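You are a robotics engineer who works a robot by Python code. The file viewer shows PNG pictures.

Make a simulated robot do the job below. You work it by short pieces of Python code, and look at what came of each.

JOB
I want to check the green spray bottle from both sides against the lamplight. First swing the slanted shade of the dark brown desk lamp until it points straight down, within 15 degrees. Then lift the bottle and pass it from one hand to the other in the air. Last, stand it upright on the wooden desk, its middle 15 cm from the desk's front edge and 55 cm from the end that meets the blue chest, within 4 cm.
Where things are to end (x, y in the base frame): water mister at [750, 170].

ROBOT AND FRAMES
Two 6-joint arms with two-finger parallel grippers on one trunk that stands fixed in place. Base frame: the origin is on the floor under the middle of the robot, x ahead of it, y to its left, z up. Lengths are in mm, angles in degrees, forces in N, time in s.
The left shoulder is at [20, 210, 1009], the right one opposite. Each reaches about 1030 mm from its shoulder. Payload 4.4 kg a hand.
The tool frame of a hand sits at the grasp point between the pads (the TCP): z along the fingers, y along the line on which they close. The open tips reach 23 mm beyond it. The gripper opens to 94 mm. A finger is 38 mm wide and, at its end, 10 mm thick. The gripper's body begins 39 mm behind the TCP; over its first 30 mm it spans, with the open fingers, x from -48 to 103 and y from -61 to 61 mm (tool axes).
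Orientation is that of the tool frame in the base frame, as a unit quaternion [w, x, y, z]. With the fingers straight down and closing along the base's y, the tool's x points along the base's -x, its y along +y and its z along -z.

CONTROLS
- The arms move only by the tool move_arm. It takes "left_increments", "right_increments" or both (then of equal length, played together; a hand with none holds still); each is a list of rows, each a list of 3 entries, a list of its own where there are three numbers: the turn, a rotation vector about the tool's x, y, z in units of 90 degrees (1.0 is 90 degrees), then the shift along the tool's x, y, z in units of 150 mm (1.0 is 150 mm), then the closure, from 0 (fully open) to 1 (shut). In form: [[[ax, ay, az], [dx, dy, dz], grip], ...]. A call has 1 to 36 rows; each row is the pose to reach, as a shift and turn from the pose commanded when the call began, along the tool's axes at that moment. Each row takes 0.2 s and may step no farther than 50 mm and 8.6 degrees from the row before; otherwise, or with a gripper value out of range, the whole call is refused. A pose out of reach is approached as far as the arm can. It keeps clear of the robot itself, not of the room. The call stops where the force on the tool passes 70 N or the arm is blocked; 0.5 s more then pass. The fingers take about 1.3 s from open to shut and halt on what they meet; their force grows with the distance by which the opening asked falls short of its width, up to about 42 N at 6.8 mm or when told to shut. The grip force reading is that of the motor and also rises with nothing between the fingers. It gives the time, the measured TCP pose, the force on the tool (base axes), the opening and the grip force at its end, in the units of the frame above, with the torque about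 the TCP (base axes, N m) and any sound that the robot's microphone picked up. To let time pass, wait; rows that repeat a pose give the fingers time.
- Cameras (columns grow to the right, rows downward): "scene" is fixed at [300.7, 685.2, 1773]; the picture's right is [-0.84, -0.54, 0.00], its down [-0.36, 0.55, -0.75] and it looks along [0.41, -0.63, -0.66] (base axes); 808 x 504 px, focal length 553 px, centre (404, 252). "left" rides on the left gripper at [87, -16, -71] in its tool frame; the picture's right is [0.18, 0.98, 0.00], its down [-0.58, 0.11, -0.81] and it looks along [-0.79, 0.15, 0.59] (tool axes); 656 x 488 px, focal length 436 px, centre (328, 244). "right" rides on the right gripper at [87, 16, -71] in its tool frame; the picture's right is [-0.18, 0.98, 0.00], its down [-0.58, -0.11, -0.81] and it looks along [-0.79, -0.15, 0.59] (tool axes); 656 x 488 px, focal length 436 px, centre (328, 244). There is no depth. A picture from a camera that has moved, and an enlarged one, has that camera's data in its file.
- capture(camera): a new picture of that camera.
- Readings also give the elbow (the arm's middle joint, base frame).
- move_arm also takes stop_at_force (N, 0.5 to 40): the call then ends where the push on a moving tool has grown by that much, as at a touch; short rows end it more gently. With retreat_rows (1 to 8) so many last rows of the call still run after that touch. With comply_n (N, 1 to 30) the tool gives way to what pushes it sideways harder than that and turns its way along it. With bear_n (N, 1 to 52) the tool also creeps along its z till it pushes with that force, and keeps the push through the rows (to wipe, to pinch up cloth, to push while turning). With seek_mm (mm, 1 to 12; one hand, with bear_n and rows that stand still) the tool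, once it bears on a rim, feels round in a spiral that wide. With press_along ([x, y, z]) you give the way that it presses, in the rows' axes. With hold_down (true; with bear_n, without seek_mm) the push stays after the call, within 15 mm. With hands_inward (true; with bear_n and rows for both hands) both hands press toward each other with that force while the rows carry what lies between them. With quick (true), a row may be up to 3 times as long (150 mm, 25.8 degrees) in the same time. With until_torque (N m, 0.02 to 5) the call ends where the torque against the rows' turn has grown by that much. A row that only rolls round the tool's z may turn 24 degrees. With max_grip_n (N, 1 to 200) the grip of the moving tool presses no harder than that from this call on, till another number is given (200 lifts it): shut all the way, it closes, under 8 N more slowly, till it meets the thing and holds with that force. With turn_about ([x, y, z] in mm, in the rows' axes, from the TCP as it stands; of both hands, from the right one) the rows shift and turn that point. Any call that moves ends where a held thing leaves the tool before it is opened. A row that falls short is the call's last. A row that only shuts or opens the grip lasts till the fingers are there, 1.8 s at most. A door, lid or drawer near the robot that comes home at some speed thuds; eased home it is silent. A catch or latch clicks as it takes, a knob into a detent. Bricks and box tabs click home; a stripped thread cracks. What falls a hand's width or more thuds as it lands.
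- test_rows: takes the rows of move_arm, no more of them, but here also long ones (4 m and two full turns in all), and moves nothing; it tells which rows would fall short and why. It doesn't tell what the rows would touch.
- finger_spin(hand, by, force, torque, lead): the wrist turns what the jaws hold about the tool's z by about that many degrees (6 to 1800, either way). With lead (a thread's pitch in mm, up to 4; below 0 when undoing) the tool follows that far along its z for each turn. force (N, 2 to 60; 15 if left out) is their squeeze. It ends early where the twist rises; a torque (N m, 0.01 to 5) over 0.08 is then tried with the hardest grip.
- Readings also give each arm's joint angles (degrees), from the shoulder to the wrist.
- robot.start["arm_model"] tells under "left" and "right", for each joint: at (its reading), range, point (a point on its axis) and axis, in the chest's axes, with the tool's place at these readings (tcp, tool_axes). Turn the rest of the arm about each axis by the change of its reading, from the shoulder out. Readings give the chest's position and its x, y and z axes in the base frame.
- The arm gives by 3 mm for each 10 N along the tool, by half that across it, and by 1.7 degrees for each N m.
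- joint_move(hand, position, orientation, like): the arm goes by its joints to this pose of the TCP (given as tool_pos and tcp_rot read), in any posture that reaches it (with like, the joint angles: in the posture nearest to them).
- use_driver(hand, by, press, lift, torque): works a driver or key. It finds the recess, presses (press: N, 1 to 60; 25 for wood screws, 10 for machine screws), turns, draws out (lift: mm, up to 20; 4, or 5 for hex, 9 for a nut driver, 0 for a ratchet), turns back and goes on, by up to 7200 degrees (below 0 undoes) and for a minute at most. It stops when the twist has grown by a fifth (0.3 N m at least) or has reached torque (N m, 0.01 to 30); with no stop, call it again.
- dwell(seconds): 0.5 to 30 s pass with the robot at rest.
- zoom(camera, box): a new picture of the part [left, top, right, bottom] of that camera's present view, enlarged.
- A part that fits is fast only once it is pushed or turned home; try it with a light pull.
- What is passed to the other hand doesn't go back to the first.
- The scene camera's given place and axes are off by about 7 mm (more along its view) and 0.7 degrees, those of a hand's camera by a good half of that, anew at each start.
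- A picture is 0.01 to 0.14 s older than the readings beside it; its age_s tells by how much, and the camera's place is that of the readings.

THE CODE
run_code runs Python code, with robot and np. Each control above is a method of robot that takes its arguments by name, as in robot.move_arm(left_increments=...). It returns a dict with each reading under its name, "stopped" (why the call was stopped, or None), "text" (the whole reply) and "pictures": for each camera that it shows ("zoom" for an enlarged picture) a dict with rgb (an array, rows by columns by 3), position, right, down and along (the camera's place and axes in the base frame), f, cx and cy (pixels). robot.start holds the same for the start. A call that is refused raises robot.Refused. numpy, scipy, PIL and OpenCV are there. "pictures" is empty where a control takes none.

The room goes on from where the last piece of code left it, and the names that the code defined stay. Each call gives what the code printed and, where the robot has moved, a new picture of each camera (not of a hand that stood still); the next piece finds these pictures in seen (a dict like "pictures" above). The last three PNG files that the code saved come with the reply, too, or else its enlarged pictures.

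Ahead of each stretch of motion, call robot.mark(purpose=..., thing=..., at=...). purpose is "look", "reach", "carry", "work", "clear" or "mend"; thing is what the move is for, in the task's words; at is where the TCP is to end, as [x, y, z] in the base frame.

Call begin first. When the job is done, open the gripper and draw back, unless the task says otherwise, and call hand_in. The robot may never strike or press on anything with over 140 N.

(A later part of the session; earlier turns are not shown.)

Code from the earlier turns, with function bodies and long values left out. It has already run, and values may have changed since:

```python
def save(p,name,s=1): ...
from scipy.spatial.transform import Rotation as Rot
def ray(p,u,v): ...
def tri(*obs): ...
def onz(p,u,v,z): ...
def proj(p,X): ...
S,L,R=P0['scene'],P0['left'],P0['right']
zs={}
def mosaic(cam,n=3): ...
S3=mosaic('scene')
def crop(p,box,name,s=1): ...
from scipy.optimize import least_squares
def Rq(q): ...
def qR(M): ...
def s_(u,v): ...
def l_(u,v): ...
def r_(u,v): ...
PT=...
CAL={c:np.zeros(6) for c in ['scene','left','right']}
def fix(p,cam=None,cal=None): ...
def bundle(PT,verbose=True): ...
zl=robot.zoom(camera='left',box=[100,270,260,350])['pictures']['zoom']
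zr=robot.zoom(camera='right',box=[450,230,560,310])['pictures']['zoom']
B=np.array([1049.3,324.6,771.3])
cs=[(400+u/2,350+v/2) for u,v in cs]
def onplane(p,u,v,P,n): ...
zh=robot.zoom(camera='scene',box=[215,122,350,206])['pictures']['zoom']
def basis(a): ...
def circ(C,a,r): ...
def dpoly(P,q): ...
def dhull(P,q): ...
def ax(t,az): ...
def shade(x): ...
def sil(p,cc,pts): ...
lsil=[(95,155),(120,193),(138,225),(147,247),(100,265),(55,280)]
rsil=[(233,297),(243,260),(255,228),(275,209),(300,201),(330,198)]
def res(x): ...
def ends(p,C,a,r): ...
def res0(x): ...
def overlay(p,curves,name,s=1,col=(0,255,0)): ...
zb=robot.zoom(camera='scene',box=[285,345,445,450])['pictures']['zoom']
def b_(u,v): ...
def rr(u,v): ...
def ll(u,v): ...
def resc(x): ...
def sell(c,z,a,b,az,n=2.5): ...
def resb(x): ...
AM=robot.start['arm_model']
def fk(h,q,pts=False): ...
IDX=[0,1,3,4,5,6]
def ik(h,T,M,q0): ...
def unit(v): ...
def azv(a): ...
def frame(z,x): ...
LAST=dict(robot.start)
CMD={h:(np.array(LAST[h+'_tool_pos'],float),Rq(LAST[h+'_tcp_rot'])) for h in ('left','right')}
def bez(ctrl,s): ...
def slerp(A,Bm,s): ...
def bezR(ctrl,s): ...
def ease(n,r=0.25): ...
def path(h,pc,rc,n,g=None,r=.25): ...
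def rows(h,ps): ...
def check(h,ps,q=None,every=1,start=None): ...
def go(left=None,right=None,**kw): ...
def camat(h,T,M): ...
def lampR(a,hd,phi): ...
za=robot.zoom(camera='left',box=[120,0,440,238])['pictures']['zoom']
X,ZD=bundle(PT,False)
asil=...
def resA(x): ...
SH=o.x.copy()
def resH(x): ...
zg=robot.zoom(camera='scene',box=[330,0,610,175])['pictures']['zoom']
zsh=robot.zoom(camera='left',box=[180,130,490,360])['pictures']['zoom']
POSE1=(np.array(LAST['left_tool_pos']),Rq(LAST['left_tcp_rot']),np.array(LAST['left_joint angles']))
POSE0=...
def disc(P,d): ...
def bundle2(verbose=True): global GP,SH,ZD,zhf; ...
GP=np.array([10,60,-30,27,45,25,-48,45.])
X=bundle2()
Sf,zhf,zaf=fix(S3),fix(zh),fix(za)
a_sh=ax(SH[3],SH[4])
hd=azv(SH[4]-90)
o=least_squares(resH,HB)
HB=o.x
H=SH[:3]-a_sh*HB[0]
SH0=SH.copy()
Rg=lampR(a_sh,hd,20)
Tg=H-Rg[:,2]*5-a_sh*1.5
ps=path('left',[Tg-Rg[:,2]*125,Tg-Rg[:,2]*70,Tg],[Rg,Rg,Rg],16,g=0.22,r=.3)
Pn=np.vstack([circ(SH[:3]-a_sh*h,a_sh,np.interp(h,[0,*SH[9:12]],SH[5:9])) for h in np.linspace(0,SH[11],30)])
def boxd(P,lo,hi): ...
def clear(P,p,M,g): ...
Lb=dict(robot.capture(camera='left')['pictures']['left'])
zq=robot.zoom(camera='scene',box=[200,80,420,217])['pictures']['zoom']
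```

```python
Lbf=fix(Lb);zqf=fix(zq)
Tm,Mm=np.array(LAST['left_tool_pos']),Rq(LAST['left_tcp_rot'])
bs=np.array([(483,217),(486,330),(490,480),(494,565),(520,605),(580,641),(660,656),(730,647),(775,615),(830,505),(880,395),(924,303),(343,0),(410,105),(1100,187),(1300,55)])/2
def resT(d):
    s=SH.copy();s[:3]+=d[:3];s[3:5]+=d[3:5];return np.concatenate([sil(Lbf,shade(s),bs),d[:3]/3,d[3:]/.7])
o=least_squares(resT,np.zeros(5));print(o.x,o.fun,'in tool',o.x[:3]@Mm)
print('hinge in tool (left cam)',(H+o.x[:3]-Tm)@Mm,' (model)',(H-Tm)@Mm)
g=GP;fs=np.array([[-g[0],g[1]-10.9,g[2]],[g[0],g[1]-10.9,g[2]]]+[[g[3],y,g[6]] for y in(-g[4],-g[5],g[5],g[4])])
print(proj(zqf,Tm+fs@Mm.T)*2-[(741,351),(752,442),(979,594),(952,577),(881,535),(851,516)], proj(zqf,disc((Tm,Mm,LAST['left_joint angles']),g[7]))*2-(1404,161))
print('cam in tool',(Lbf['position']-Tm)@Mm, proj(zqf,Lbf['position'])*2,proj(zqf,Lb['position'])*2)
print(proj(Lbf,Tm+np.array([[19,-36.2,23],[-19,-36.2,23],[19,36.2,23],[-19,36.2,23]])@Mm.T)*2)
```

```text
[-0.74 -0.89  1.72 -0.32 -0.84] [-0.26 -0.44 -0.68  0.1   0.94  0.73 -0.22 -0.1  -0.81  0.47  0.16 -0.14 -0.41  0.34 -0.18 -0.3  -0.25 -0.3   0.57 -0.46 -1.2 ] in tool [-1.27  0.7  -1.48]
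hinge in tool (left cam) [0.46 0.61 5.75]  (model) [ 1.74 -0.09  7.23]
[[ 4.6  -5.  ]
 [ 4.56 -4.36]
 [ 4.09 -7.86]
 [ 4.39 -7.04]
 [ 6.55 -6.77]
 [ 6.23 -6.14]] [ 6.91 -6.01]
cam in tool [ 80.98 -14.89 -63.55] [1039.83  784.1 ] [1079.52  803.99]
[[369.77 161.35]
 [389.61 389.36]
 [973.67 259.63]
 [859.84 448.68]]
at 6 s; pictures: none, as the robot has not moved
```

```python
Ht=np.array([0.6,0.3,6.0])
p0,R0=CMD['left']
robot.mark(purpose='reach',thing='shade of the dark brown desk lamp',at=p0.tolist())
r=go(left=[(p0,R0,1.0)],max_grip_n=25)
```

```text
left aim [ 894.61   94.02 1282.18] err [-0.61  1.18  0.22] [-0.2   0.02 -0.14]
None
t: 7.8
left_tool_pos: [894.0, 95.2, 1282.4]
left_tcp_rot: [0.488, 0.112, 0.782, 0.37]
left_wrist_force: [0.6, 0.4, 1.0]
left_mean force: [-0.25, 0.32, 0.48]
left_torque: [0.0, 0.0, -0.03]
left_gripper_width: 43.7
left_gripper_force: 24.5
left_joint angles: [-21.4, 52.6, 0.0, 57.1, -99.5, 54.2, 48.7]
left_elbow: [390.0, 159.3, 1294.9]
right_tool_pos: [431.1, -124.3, 1452.6]
right_tcp_rot: [0.0, -0.084, 0.996, 0.0]
right_wrist_force: [0.6, 0.4, 1.1]
right_mean force: [0.08, 0.34, -0.02]
right_torque: [0.05, -0.01, 0.0]
right_gripper_width: 94.0
right_gripper_force: 0.1
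right_joint angles: [-43.2, 12.4, 0.0, 70.6, -15.5, 110.4, 29.8]
right_elbow: [119.7, -272.3, 1460.6]
left joints allow a turn about the tool's z of: [220.0, -120.0]
chest position: [-0.0, 0.4, 1008.4]
chest axes: [[1.0, 0.0, 0.0], [0.0, 1.0, 0.0], [0.0, 0.0, 1.0]]
at 8 s; pictures: scene, left
```

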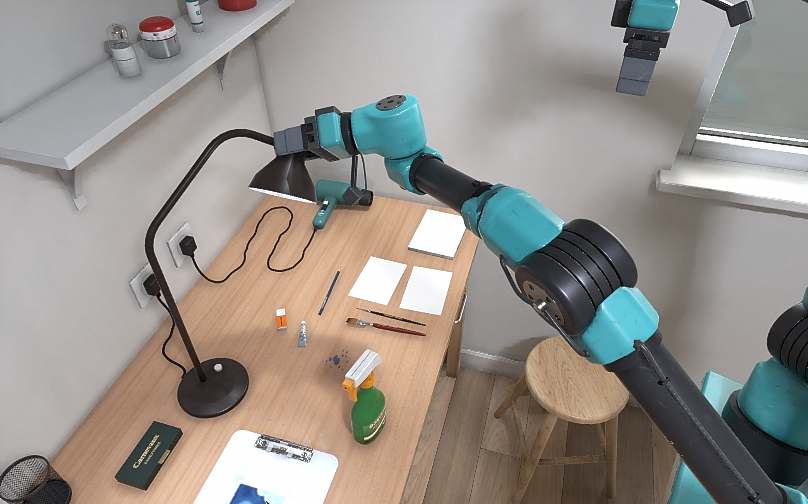

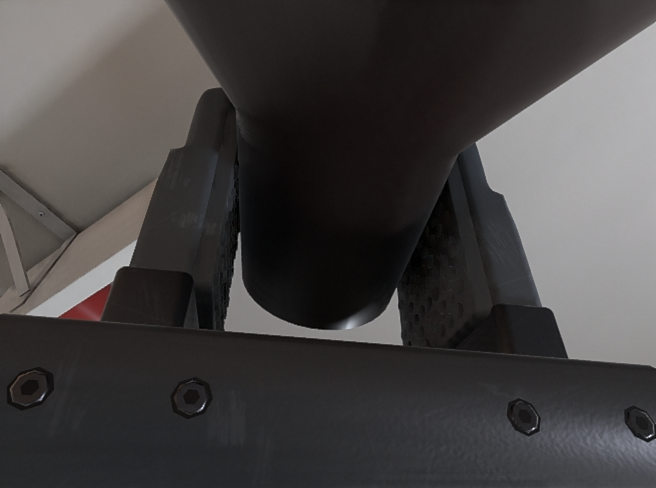

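```python
pG,RG=CMD['left'];Hc=pG+RG@Ht;kax=unit(np.cross(a_sh,[0,0,-1]))
def swing(t):
    Q=Rot.from_rotvec(kax*np.radians(t)).as_matrix();return (Hc+Q@(pG-Hc),Q@RG,1.0)
ps=[swing(15*s) for s in ease(5,.3)]
robot.mark(purpose='work',thing='shade of the dark brown desk lamp',at=swing(44)[0].tolist())
r=go(left=ps,stop_at_force=12)
zq=robot.zoom(camera='scene',box=[0,110,500,422])['pictures']['zoom'];zq['cam']='scene'
pole=np.array([onplane(Sf,u,v,B,np.array([1,0,0])) for u,v in [(610,1140)]+cs])
s=SH0.copy();s[3]-=15;s[:3]=H+ax(s[3],s[4])*HB[0]
overlay(fix(zq),shade(s)+[pole],'a.png',2)
```

```text
left aim [ 894.47   94.5  1282.65] err [-0.77  1.1  -0.05] [ 0.43 -0.01 -0.04]
None
t: 9.1
left_tool_pos: [893.7, 95.6, 1282.6]
left_tcp_rot: [0.524, 0.039, 0.804, 0.277]
left_wrist_force: [-0.2, -1.8, 1.1]
left_torque: [0.26, -0.15, 0.05]
left_gripper_width: 43.7
left_gripper_force: 24.5
left_joint angles: [-21.2, 51.2, 0.0, 58.3, -96.0, 50.2, 59.9]
left_elbow: [385.4, 165.8, 1302.2]
right_tool_pos: [431.0, -124.3, 1452.6]
right_tcp_rot: [0.0, -0.084, 0.996, 0.0]
right_wrist_force: [0.7, -0.7, 1.2]
right_torque: [0.0, 0.01, 0.01]
right_gripper_width: 94.0
right_gripper_force: 0.0
right_joint angles: [-43.2, 12.4, 0.0, 70.6, -15.4, 110.4, 29.8]
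right_elbow: [119.7, -272.3, 1460.6]
left joints allow a turn about the tool's z of: [230.0, -110.0]
chest position: [-0.0, 0.4, 1008.4]
chest axes: [[1.0, -0.0001, 0.0], [0.0001, 1.0, 0.0], [0.0, 0.0, 1.0]]
at 9 s; pictures: scene, left, a.png
```

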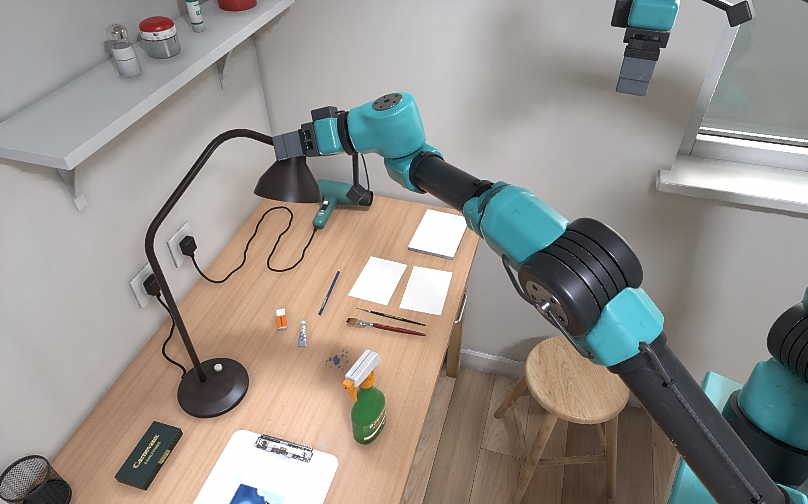

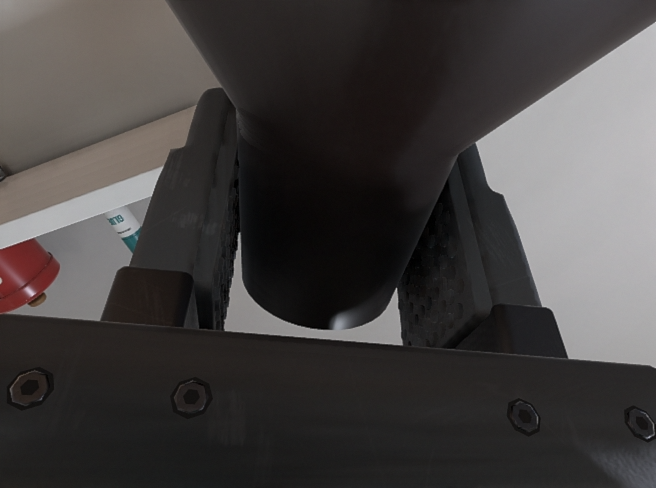

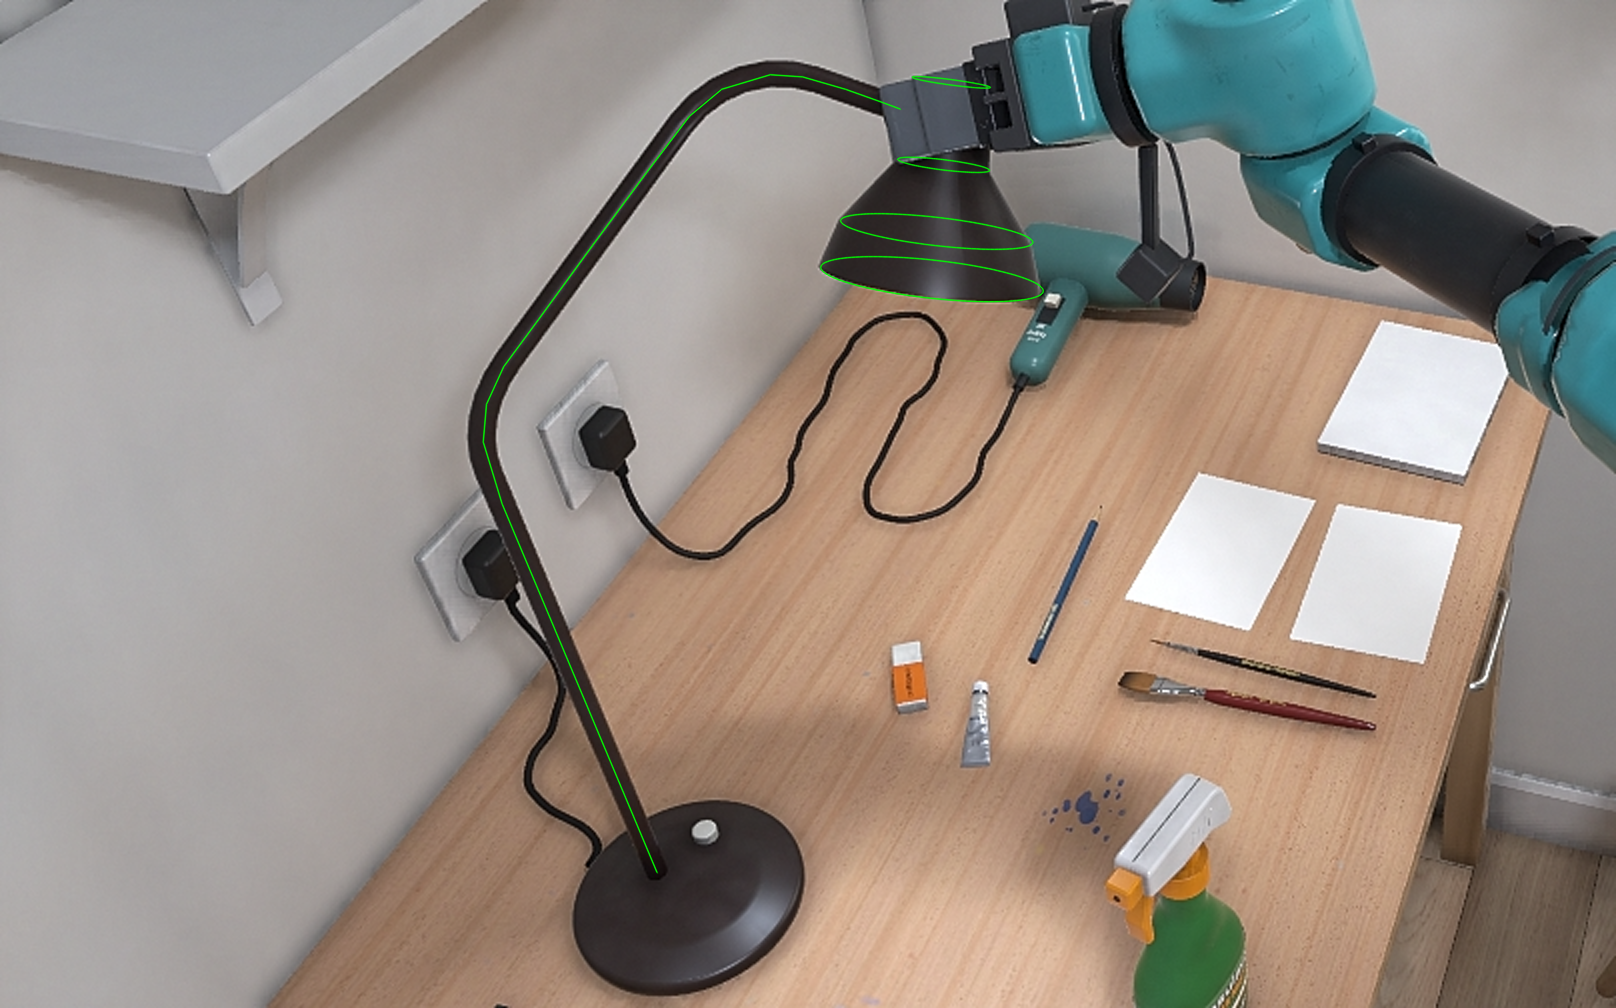

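```python
ps=[swing(15+29*s) for s in ease(8,.25)]
robot.mark(purpose='work',thing='shade of the dark brown desk lamp',at=swing(44)[0].tolist())
r=go(left=ps,stop_at_force=12)
zq=robot.zoom(camera='scene',box=[0,110,500,422])['pictures']['zoom'];zq['cam']='scene'
s=SH0.copy();s[3]=0;s[:3]=H+ax(s[3],s[4])*HB[0];SHd=s.copy()
overlay(fix(zq),shade(s)+[pole],'a.png',2)
```

```text
left aim [ 894.15   95.69 1283.12] err [-0.75 -1.09  0.08] [0.19 0.02 0.27]
None
t: 11.0
left_tool_pos: [893.4, 94.6, 1283.2]
left_tcp_rot: [0.569, -0.11, 0.812, 0.076]
left_wrist_force: [-2.2, -2.9, 0.6]
left_torque: [0.25, 0.04, 0.24]
left_gripper_width: 43.7
left_gripper_force: 24.8
left_joint angles: [-20.1, 48.0, 0.0, 62.1, -92.7, 39.9, 85.3]
left_elbow: [373.8, 185.8, 1317.2]
right_tool_pos: [431.0, -124.3, 1452.6]
right_tcp_rot: [0.0, -0.084, 0.996, 0.0]
right_wrist_force: [0.3, 0.8, 0.4]
right_torque: [0.0, 0.01, -0.01]
right_gripper_width: 94.0
right_gripper_force: 0.0
right_joint angles: [-43.2, 12.4, 0.0, 70.6, -15.5, 110.4, 29.8]
right_elbow: [119.7, -272.3, 1460.6]
left joints allow a turn about the tool's z of: [250.0, -80.0]
chest position: [-0.1, 0.4, 1008.4]
chest axes: [[1.0, 0.0, 0.0001], [0.0, 1.0, 0.0], [-0.0001, 0.0, 1.0]]
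at 11 s; pictures: scene, left, a.png
```

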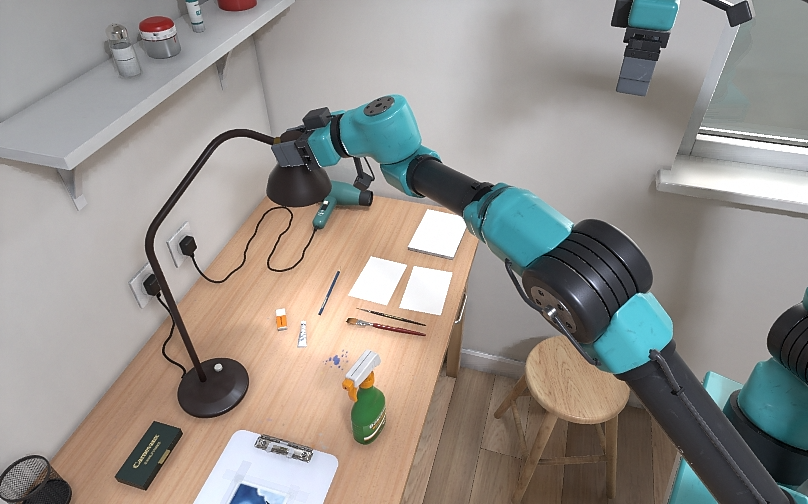

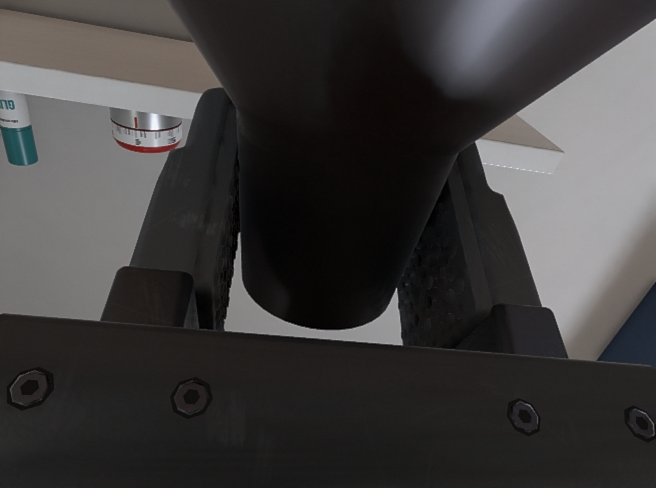

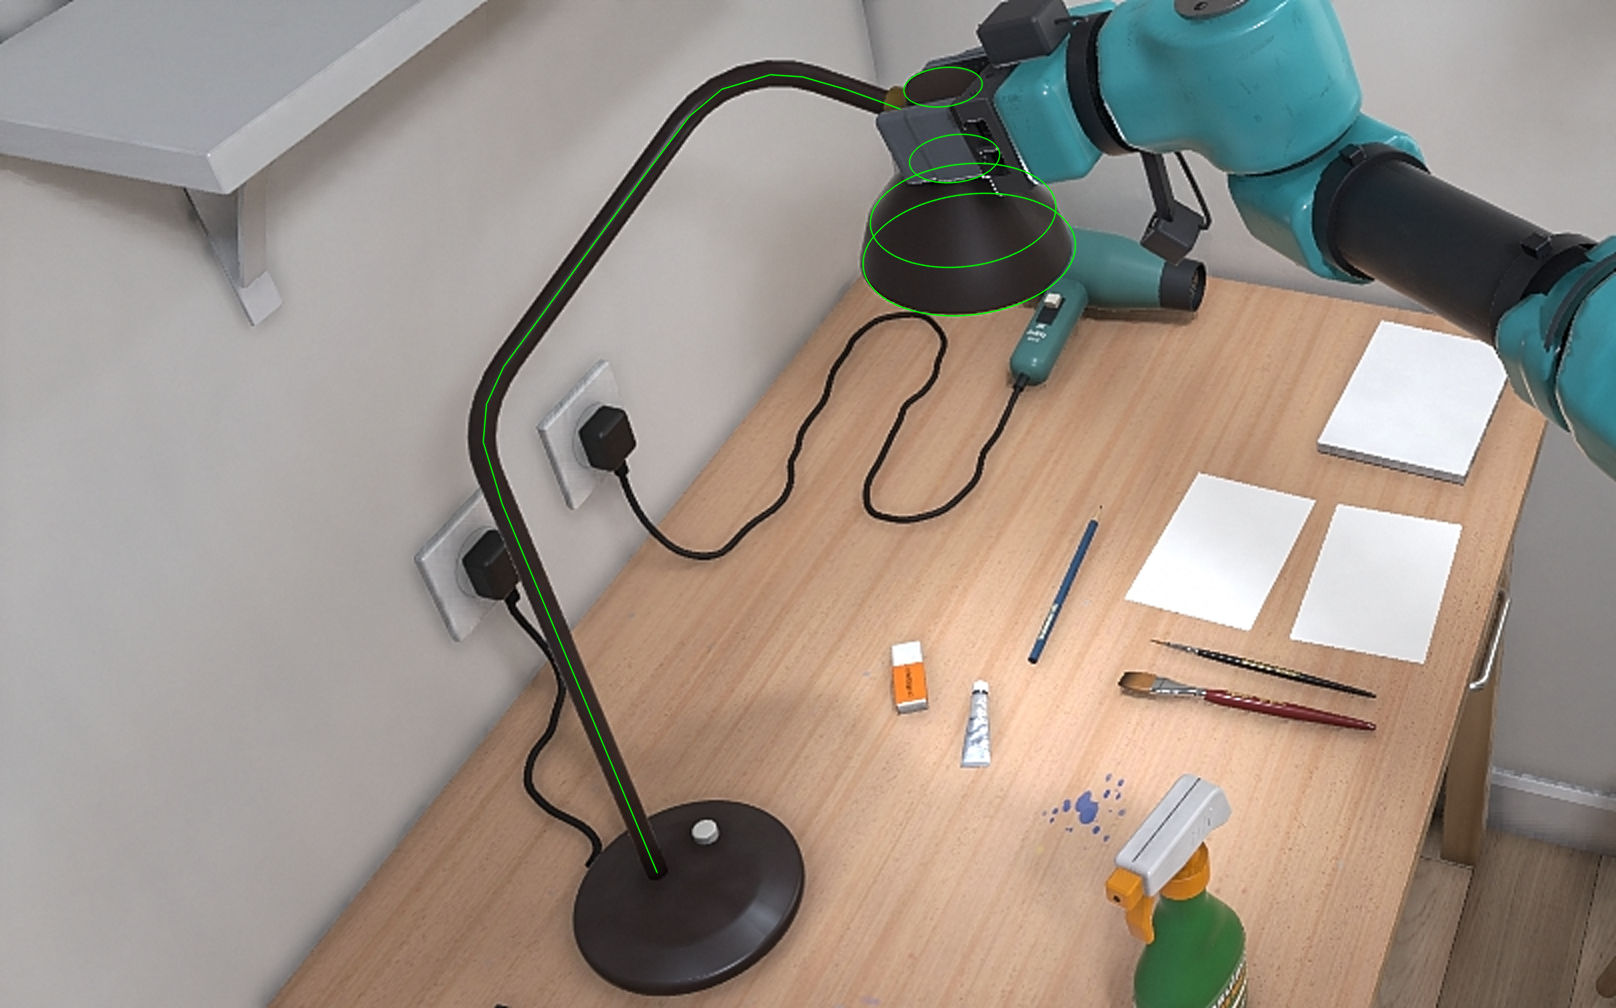

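```python
zbf,r1f,l1f=fix(zb),fix(zs['r1']),fix(zs['l1'])
BP={}
for n,ob in {'g1':[b_(198,456),rr(989,526),ll(697,374)],'g2':[b_(493,86),rr(584,546),ll(263,240)],
 'rib_top_front':[b_(466,328),rr(750,431),ll(461,179)],'rib_top_back':[b_(542,224),rr(641,440),ll(340,144)],
 'front bottom':[b_(287,610),rr(981,393),ll(738,237)],
 'rear bottom':[b_(635,235),rr(478,362),ll(228,17)],'trig tip':[b_(278,818),rr(862,273),ll(757,108)]}.items():
    BP[n]=tri(*ob)[0];print(n,tri(*ob))
o=least_squares(resc,[690,205,935,17]);print('collar top',o.x,o.cost);BC=o.x[:2].copy()
for ob1,ob2 in [(b_(198,456),b_(493,86)),(rr(989,526),rr(584,546)),(ll(697,374),ll(263,240))]:
    d=onz(*ob1,973)-onz(*ob2,971);print(np.degrees(np.arctan2(d[1],d[0])))
def sideR(az,pitch):
    p=np.radians(pitch);return frame(azv(az)*np.cos(p)+np.array([0,0,-np.sin(p)]),[0,0,1])
def topR(az): return frame([0,0,-1],azv(az))
def ax5(h,q):
    T,M=fk(h,q);q2=np.array(q);q2[5]+=1;return unit(Rot.from_matrix(fk(h,q2)[1]@M.T).as_rotvec())
for az in (50,60,70,80,94):
  for pit in (10,15):
    M=sideR(az,pit);T=np.array([750,170,ZD+68])-azv(az)*11
    for q0 in ([-30,60,0,80,-120,80,-40],[-30,60,0,80,120,80,40]):
        q,e,m=ik('right',T,M,q0);P=fk('right',q,True)[2]
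        print(az,pit,q[IDX].round(),e,m,'elb',P[3].round(),'wr',P[5].round(),ax5('right',q))
print('left ax5 now',ax5('left',LAST['left_joint angles']))
```

```text
g1 (array([687.54, 253.51, 972.99]), [0.7, 0.4, 1.1])
g2 (array([691.61, 187.51, 969.69]), [0.7, 0.4, 1.1])
rib_top_front (array([677.64, 213.42, 959.23]), [0.5, 0.7, 1.1])
rib_top_back (array([678.85, 195.45, 959.15]), [0.5, 0.6, 1.1])
front bottom (array([675.57, 254.6 , 951.98]), [1.0, 0.5, 1.3])
rear bottom (array([679.42, 174.9 , 933.54]), [0.2, 1.3, 1.3])
trig tip (array([680.88, 253.97, 902.37]), [0.7, 0.3, 1.0])
collar top [690.93 212.6  926.59  16.7 ] 32.18466936046893
93.02746599487871
92.78721062648701
92.84997441280696
50 10 [ -11.   74.   77. -229.   43.   10.] 0.0 -65.4 elb [ 471. -158. 1126.] wr [631.  28. 844.] [ 0.77 -0.61  0.18]
50 10 [-11.  74.  77. 131.  43.  10.] 0.0 33.4 elb [ 471. -158. 1126.] wr [631.  28. 844.] [ 0.77 -0.61  0.18]
50 15 [ -12.   72.   77. -231.   37.   13.] 0.0 -67.2 elb [ 468. -156. 1138.] wr [633.  31. 859.] [ 0.78 -0.58  0.21]
50 15 [-12.  72.  77. 129.  37.  13.] 0.0 35.2 elb [ 468. -156. 1138.] wr [633.  31. 859.] [ 0.78 -0.58  0.21]
60 10 [ -11.   74.   71. -249.   43.   26.] 0.0 -84.7 elb [ 473. -157. 1121.] wr [657.  10. 844.] [ 0.82 -0.38  0.43]
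60 10 [-11.  74.  71. 111.  43.  26.] 0.0 43.8 elb [ 473. -157. 1121.] wr [657.  10. 844.] [ 0.82 -0.38  0.43]
60 15 [ -12.   73.   71. -253.   38.   30.] 0.0 -88.6 elb [ 469. -153. 1133.] wr [659.  12. 859.] [ 0.81 -0.32  0.49]
60 15 [-12.  73.  71. 107.  38.  30.] 0.0 45.0 elb [ 469. -153. 1133.] wr [659.  12. 859.] [ 0.81 -0.32  0.49]
70 10 [ -11.   76.   64. -265.   47.   40.] 0.0 -101.3 elb [ 474. -152. 1111.] wr [687.  -4. 844.] [ 0.76 -0.16  0.63]
70 10 [-11.  76.  64.  95.  47.  40.] 0.0 42.4 elb [ 474. -152. 1111.] wr [687.  -4. 844.] [ 0.76 -0.16  0.63]
70 15 [ -12.   74.   64. -270.   43.   44.] 0.0 -106.1 elb [ 471. -147. 1123.] wr [688.  -1. 859.] [ 0.73 -0.07  0.67]
70 15 [-12.  74.  64.  90.  43.  44.] 0.0 43.6 elb [ 471. -147. 1123.] wr [688.  -1. 859.] [ 0.73 -0.07  0.67]
80 10 [ -11.   78.   57. -278.   54.   50.] 0.0 -114.4 elb [ 477. -144. 1095.] wr [718. -12. 844.] [0.65 0.02 0.76]
80 10 [-11.  78.  57.  82.  54.  50.] 0.0 40.2 elb [ 477. -144. 1095.] wr [718. -12. 844.] [0.65 0.02 0.76]
80 15 [ -12.   77.   57. -283.   50.   54.] 0.0 -119.2 elb [ 474. -139. 1107.] wr [718.  -9. 859.] [0.61 0.11 0.78]
80 15 [-12.  77.  57.  77.  50.  54.] 0.0 41.4 elb [ 474. -139. 1107.] wr [718.  -9. 859.] [0.61 0.11 0.78]
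94 10 [ -12.   83.   43. -292.   68.   62.] 0.0 -127.6 elb [ 479. -127. 1058.] wr [763. -15. 844.] [0.46 0.19 0.87]
94 10 [-12.  83.  43.  68.  68.  62.] 0.0 35.2 elb [ 479. -127. 1058.] wr [763. -15. 844.] [0.46 0.19 0.87]
94 15 [ -13.   81.   45. -296.   65.   64.] 0.0 -132.0 elb [ 477. -123. 1071.] wr [763. -12. 859.] [0.42 0.26 0.87]
94 15 [-13.  81.  45.  64.  65.  64.] 0.0 36.5 elb [ 477. -123. 1071.] wr [763. -12. 859.] [0.42 0.26 0.87]
left ax5 now [0.31 0.17 0.94]
at 11 s; pictures: none, as the robot has not moved
```

```python
p0,R0=CMD['left'];Tb=p0-R0[:,2]*65
ps=[(p0,R0,0.28)]+[(p0+(Tb-p0)*s,R0,0.28) for s in ease(4,.3)]
robot.mark(purpose='clear',thing='shade of the dark brown desk lamp',at=Tb.tolist())
r=go(left=ps)
# plan the next stretch
AZ0=93.1;AZ1=57.;LIFT=110.
TL=np.array([690.3,212.6,957.]);RL=topR(AZ0)
HO=np.array([715.,168.,0])
RR=sideR(AZ1,12);TR=HO+[0,0,ZD+LIFT+68]-azv(AZ1)*13;TRp=TR-RR[:,2]*120
N=30
p0,R0=CMD['left']
pl=path('left',[p0-hd*110,TL+[-10,-20,260],TL+[0,0,130],TL+[0,0,60],TL],[slerp(R0,RL,.25),slerp(R0,RL,.7),RL,RL,RL],N,g=0.33,r=.15)
q0=np.array(LAST['right_joint angles']);q1=ik('right',TRp,RR,[-15,60,0,85,120,45,20])[0]
f0=fk('right',q0);dP=CMD['right'][0]-f0[0]
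pr=[]
for s in ease(N,.15):
    T,M=fk('right',q0+(q1-q0)*s);pr.append((T+dP*(1-s),Rot.from_matrix(M).as_matrix(),0.))
ql=check('left',pl,every=2);qr=check('right',pr,every=2)
Pn=np.vstack([circ(SHd[:3]+np.array([0,0,h]),np.array([0,0,1.]),np.interp(h,[0,*SH[9:12]],SH[5:9])) for h in np.linspace(0,SH[11],30)])
print([int(clear(Pn,*p).min()) for p in pl])
def armpts(h,q):
    T,M,P=fk(h,q,True)
    return np.vstack([np.linspace(P[3],P[4],5),np.linspace(P[4],P[5],10),np.linspace(P[5],T+M[:,2]*23,8),[T+M@[95,0,-75]]])
a=np.array(LAST['left_joint angles']);b=q0.copy();out=[]
for l,r_1 in zip(pl,pr):
    a=ik('left',l[0],l[1],a)[0];b=ik('right',r_1[0],r_1[1],b)[0]
    A,Bq=armpts('left',a),armpts('right',b);out.append(int(np.linalg.norm(A[:,None]-Bq[None],axis=2).min()))
print(out)
print(robot.test_rows(left_increments=rows('left',pl),right_increments=rows('right',pr))['text'])
```

```text
left aim [ 835.15   79.91 1305.35] err [-2.15  1.69  0.15] [ 0.29 -0.13 -0.23]
None
t: 12.8
left_tool_pos: [833.0, 81.6, 1305.5]
left_tcp_rot: [0.57, -0.106, 0.811, 0.074]
left_wrist_force: [0.4, -0.2, 0.8]
left_torque: [-0.01, 0.02, 0.02]
left_gripper_width: 67.8
left_gripper_force: 0.1
left_joint angles: [-22.7, 39.4, 0.0, 75.9, -97.5, 42.3, 92.8]
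left_elbow: [324.3, 205.5, 1367.6]
right_tool_pos: [431.1, -124.2, 1452.6]
right_tcp_rot: [0.0, -0.084, 0.996, 0.0]
right_wrist_force: [-1.0, -0.5, 0.5]
right_torque: [-0.01, -0.02, 0.0]
right_gripper_width: 94.0
right_gripper_force: 0.1
right_joint angles: [-43.2, 12.4, 0.0, 70.6, -15.4, 110.4, 29.8]
right_elbow: [119.7, -272.3, 1460.6]
left joints allow a turn about the tool's z of: [260.0, -80.0]
chest position: [-0.0, 0.4, 1008.4]
chest axes: [[1.0, 0.0, 0.0], [0.0, 1.0, 0.0], [0.0, 0.0, 1.0]]
0 [ 833.   79. 1305.] [-23.  39.  76. -97.  42.  92.] 0.0 67.2 elb [ 323.  204. 1367.] wr [ 672.   37. 1367.]
2 [ 815.   77. 1304.] [-23.  37.  80. -94.  40.  87.] 0.0 67.4 elb [ 307.  213. 1380.] wr [ 655.   44. 1372.]
4 [ 784.   81. 1296.] [-24.  32.  86. -86.  35.  72.] 0.0 61.3 elb [ 280.  231. 1399.] wr [ 629.   67. 1380.]
6 [ 756.   96. 1278.] [-24.  28.  89. -68.  31.  46.] 0.0 57.7 elb [ 257.  247. 1412.] wr [ 613.  101. 1383.]
8 [ 733.  116. 1253.] [-23.  27.  89. -46.  34.  15.] 0.0 58.0 elb [ 247.  257. 1417.] wr [ 610.  136. 1379.]
10 [ 717.  138. 1223.] [-21.  27.  87. -31.  40. -11.] 0.0 60.0 elb [ 250.  264. 1414.] wr [ 617.  165. 1367.]
12 [ 705.  159. 1189.] [-19.  28.  85. -23.  48. -29.] 0.0 61.6 elb [ 262.  268. 1407.] wr [ 630.  187. 1347.]
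14 [ 698.  177. 1154.] [-16.  30.  85. -19.  54. -42.] 0.0 61.5 elb [ 278.  270. 1396.] wr [ 646.  202. 1321.]
16 [ 693.  191. 1118.] [-15.  32.  84. -19.  58. -51.] 0.0 57.5 elb [ 295.  271. 1384.] wr [ 660.  210. 1290.]
18 [ 691.  201. 1083.] [-13.  35.  85. -20.  60. -57.] 0.0 55.4 elb [ 312.  270. 1371.] wr [ 672.  213. 1258.]
20 [ 690.  207. 1049.] [-12.  37.  86. -21.  60. -61.] 0.0 55.1 elb [ 327.  269. 1359.] wr [ 681.  214. 1226.]
22 [ 690.  211. 1019.] [-11.  39.  87. -22.  59. -62.] 0.0 56.0 elb [ 340.  268. 1347.] wr [ 687.  213. 1196.]
24 [690. 212. 991.] [-10.  41.  88. -24.  57. -63.] 0.0 57.9 elb [ 351.  268. 1337.] wr [ 690.  213. 1168.]
26 [690. 213. 969.] [ -9.  42.  89. -24.  55. -62.] 0.0 57.9 elb [ 359.  267. 1328.] wr [ 690.  213. 1146.]
28 [690. 213. 958.] [ -9.  43.  90. -25.  54. -62.] 0.0 57.4 elb [ 362.  267. 1324.] wr [ 690.  213. 1135.]
29 [690. 213. 957.] [ -9.  43.  90. -25.  54. -62.] 0.0 57.3 elb [ 363.  267. 1324.] wr [ 690.  213. 1134.]
max step 20.7 7.7
0 [ 432. -122. 1450.] [-43.  13.  70. -15. 110.  30.] 0.0 4.6 elb [ 124. -272. 1462.] wr [ 434. -123. 1627.]
2 [ 440. -104. 1428.] [-42.  14.  72. -10. 108.  29.] 0.0 6.9 elb [ 133. -267. 1461.] wr [ 451. -115. 1604.]
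4 [ 453.  -70. 1385.] [-39.  16.  74.  -1. 103.  28.] 0.0 11.6 elb [ 153. -257. 1456.] wr [ 484. -102. 1557.]
6 [ 464.  -34. 1340.] [-37.  19.  76.   9.  98.  27.] 0.0 16.8 elb [ 175. -248. 1450.] wr [ 515.  -90. 1500.]
8 [ 472.   -1. 1300.] [-34.  22.  79.  20.  93.  26.] 0.0 22.0 elb [ 198. -240. 1442.] wr [ 540.  -82. 1442.]
10 [ 481.   29. 1264.] [-31.  25.  81.  30.  88.  25.] 0.0 27.2 elb [ 222. -235. 1432.] wr [ 559.  -76. 1384.]
12 [ 492.   54. 1232.] [-28.  28.  84.  41.  83.  24.] 0.0 32.4 elb [ 245. -230. 1420.] wr [ 571.  -73. 1326.]
14 [ 507.   75. 1202.] [-26.  31.  86.  51.  77.  23.] 0.0 37.6 elb [ 268. -228. 1406.] wr [ 579.  -72. 1270.]
16 [ 526.   90. 1173.] [-23.  34.  89.  61.  72.  22.] 0.0 42.8 elb [ 291. -228. 1391.] wr [ 581.  -73. 1217.]
18 [ 549.   99. 1141.] [-20.  37.  91.  72.  67.  21.] 0.0 48.0 elb [ 313. -229. 1374.] wr [ 580.  -74. 1166.]
20 [ 574.  101. 1107.] [-17.  40.  94.  82.  62.  20.] 0.0 53.2 elb [ 335. -232. 1356.] wr [ 576.  -76. 1120.]
22 [ 599.   96. 1067.] [-15.  43.  96.  93.  57.  19.] 0.0 50.8 elb [ 355. -236. 1336.] wr [ 569.  -78. 1076.]
24 [ 622.   84. 1021.] [-12.  45.  99. 103.  51.  18.] 0.0 48.4 elb [ 374. -242. 1315.] wr [ 562.  -81. 1036.]
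26 [638.  69. 976.] [ -9.  48. 101. 112.  47.  17.] 0.0 46.2 elb [ 390. -249. 1294.] wr [ 554.  -85. 1003.]
28 [643.  60. 952.] [ -8.  49. 102. 117.  45.  16.] 0.0 45.1 elb [ 398. -252. 1284.] wr [550. -86. 987.]
29 [644.  59. 949.] [ -8.  50. 102. 118.  44.  16.] 0.0 44.9 elb [ 399. -253. 1283.] wr [550. -87. 985.]
max step 31.2 7.5
[35, 40, 47, 56, 68, 79, 87, 88, 88, 89, 90, 92, 97, 106, 118, 120, 123, 127, 129, 129, 132, 137, 144, 151, 159, 168, 175, 180, 183, 184]
[256, 245, 229, 212, 197, 189, 186, 187, 191, 196, 202, 206, 208, 207, 203, 194, 184, 174, 163, 152, 142, 133, 127, 122, 122, 125, 130, 135, 138, 139]
every row is in reach
at 13 s; pictures: scene, left
```

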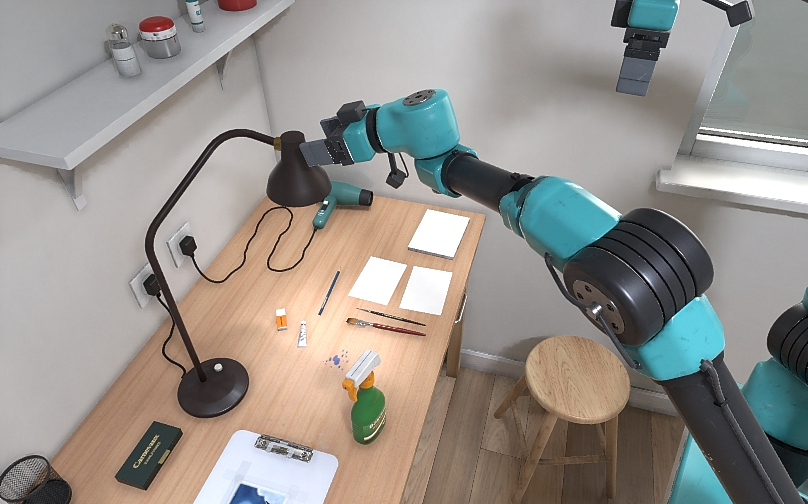

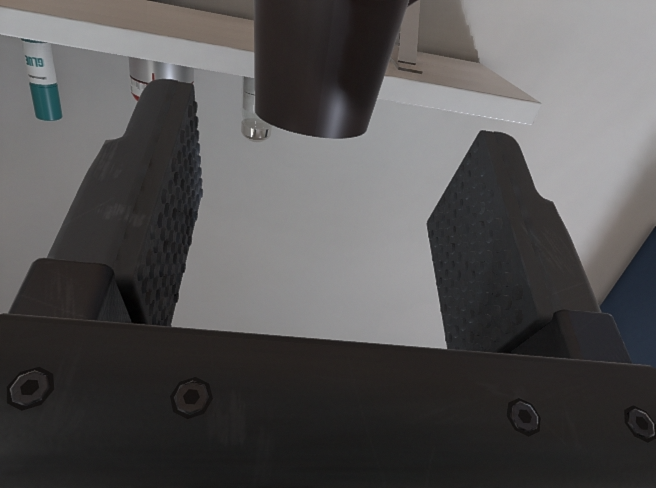

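```python
TRp=TR-RR[:,2]*140
q1=ik('right',TRp,RR,q1)[0]
pr=[]
for s in ease(N,.15):
    T,M=fk('right',q0+(q1-q0)*s);T=T+dP*(1-s);Ts=CMD['right'][0]*(1-s)+TRp*s
    pr.append((0.75*Ts+0.25*T,Rot.from_matrix(M).as_matrix(),0.))
pr[-1]=(TRp,RR,0.)
qr=check('right',pr,every=3)
def handpts(T,M,g=0):
    w=47*(1-g)+14
    P=[[x,y,z] for x in(-19,19) for y in(-w,w) for z in(23,-10,-45)]+[[x,y,z] for x in(-48,0,30) for y in(-50,0,50) for z in(-45,-75,-100,-140,-180,-215)]+[[x,y,z] for x in(70,112) for y in(-35,35) for z in(-55,-100)]
    return T+np.array(P)@M.T
a=np.array(LAST['left_joint angles']);b=q0.copy();out=[];o2=[]
for l,r_1 in zip(pl,pr):
    a=ik('left',l[0],l[1],a)[0];b=ik('right',r_1[0],r_1[1],b)[0]
    A,Bq=armpts('left',a),armpts('right',b);out.append(int(np.linalg.norm(A[:,None]-Bq[None],axis=2).min()))
    o2.append(int(np.linalg.norm(np.vstack([A,handpts(*l)])[:,None]-handpts(*r_1)[None],axis=2).min()))
print(out);print(o2)
print(robot.test_rows(left_increments=rows('left',pl),right_increments=rows('right',pr))['text'])
```

```text
0 [ 432. -123. 1450.] [-43.  13.  70. -15. 110.  30.] 0.0 4.5 elb [ 123. -273. 1462.] wr [ 433. -124. 1627.]
3 [ 445. -107. 1416.] [-40.  14.  72.  -7. 107.  28.] 0.0 7.5 elb [ 138. -270. 1459.] wr [ 465. -127. 1590.]
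6 [ 467.  -79. 1354.] [-33.  17.  75.   9. 102.  25.] 0.0 12.7 elb [ 170. -266. 1450.] wr [ 519. -135. 1514.]
9 [ 488.  -53. 1295.] [-27.  21.  78.  24.  97.  23.] 0.0 18.4 elb [ 205. -265. 1436.] wr [ 562. -145. 1427.]
12 [ 509.  -29. 1239.] [-21.  25.  83.  38.  90.  22.] 0.0 25.1 elb [ 242. -267. 1418.] wr [ 589. -156. 1333.]
15 [ 533.   -8. 1184.] [-16.  30.  88.  53.  82.  21.] 0.0 32.9 elb [ 277. -271. 1396.] wr [ 598. -163. 1240.]
18 [ 559.   10. 1129.] [-12.  34.  93.  67.  73.  20.] 0.0 41.7 elb [ 310. -276. 1371.] wr [ 590. -162. 1154.]
21 [ 585.   25. 1071.] [-9. 39. 98. 83. 64. 18.] 0.0 49.0 elb [ 341. -277. 1344.] wr [ 572. -151. 1082.]
24 [ 612.   35. 1011.] [ -7.  43. 102. 100.  54.  17.] 0.0 44.9 elb [ 368. -274. 1316.] wr [ 551. -130. 1027.]
27 [630.  41. 962.] [ -7.  47. 104. 114.  47.  16.] 0.0 42.7 elb [ 388. -267. 1294.] wr [ 540. -108.  995.]
29 [633.  42. 953.] [ -7.  48. 105. 117.  45.  16.] 0.0 42.5 elb [ 391. -266. 1290.] wr [ 539. -103.  990.]
max step 23.9 7.5
[257, 250, 240, 229, 222, 220, 223, 229, 237, 244, 251, 256, 254, 250, 245, 238, 232, 224, 216, 208, 199, 191, 184, 177, 171, 165, 161, 159, 158, 158]
[199, 192, 181, 155, 127, 109, 105, 113, 125, 133, 136, 140, 141, 132, 124, 117, 111, 108, 107, 108, 110, 112, 114, 119, 119, 106, 96, 90, 87, 86]
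every row is in reach
at 13 s; pictures: scene
```

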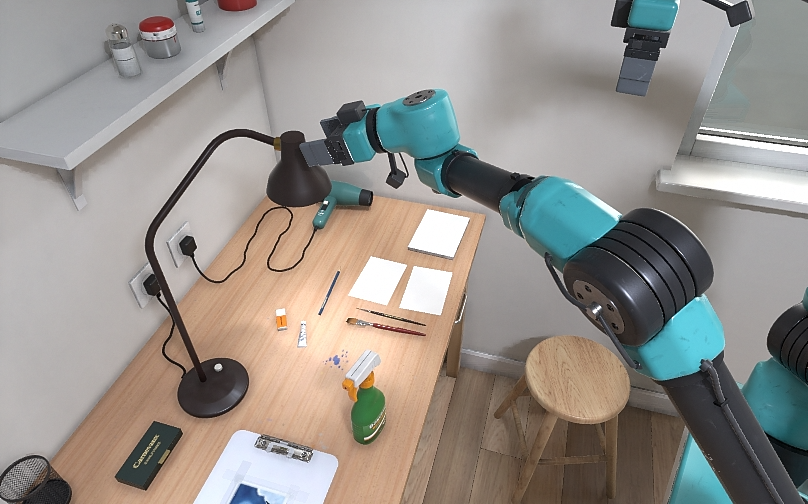

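```python
robot.mark(purpose='reach',thing='green spray bottle',at=TL.tolist())
r=go(left=pl,right=pr)
def cap(c):
    p=dict(robot.capture(camera=c)['pictures'][c]);p['cam']=c;return fix(p)
def zoom(c,box):
    p=dict(robot.zoom(camera=c,box=box)['pictures']['zoom']);p['cam']=c;return fix(p)
BC=np.array([690.3,212.6]);Z=np.array([0,0,1.])
BM=[sell(BC,z,41.6,27.2,AZ0,2.54) for z in (ZD+3,ZD+72)]+[circ(np.array([*BC,926.6]),Z,16.7),np.array([BP['g1'],BP['g2']]),BP['trig tip'][None],BP['rear bottom'][None]]
cl,cr=cap('left'),cap('right');cz=zoom('scene',[250,230,690,504])
overlay(cl,BM,'a.png',2);overlay(cr,BM,'b.png',2);overlay(cz,BM,'c.png',2)
```

```text
left aim [690.3 212.6 957. ] err [-0.1  0.1 -0.3] [-0.08  0.08 -0.02]
right aim [633.34  42.25 952.77] err [ 1.46  0.05 -1.77] [-0.11  0.15  0.21]
None
t: 19.2
left_tool_pos: [690.2, 212.7, 956.7]
left_tcp_rot: [0.0, 0.688, 0.726, -0.001]
left_wrist_force: [-0.1, 0.4, -0.3]
left_torque: [0.0, 0.02, 0.01]
left_gripper_width: 64.5
left_gripper_force: 0.0
left_joint angles: [-8.9, 42.7, 0.0, 89.7, -24.9, 53.6, -62.1]
left_elbow: [366.6, 265.9, 1325.9]
right_tool_pos: [634.8, 42.3, 951.0]
right_tcp_rot: [-0.301, 0.683, 0.372, 0.551]
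right_wrist_force: [-0.1, 0.3, 0.7]
right_torque: [-0.02, -0.01, -0.01]
right_gripper_width: 94.0
right_gripper_force: 0.1
right_joint angles: [-6.8, 48.0, 0.0, 104.3, 116.5, 44.9, 16.2]
right_elbow: [392.1, -265.0, 1288.7]
left joints allow a turn about the tool's z of: [110.0, -230.0]
right joints allow a turn about the tool's z of: [150.0, -180.0]
chest position: [-0.0, 0.4, 1008.4]
chest axes: [[1.0, 0.0, 0.0], [0.0, 1.0, 0.0], [0.0, 0.0, 1.0]]
at 19 s; pictures: scene, right, left, a.png, b.png, c.png
```

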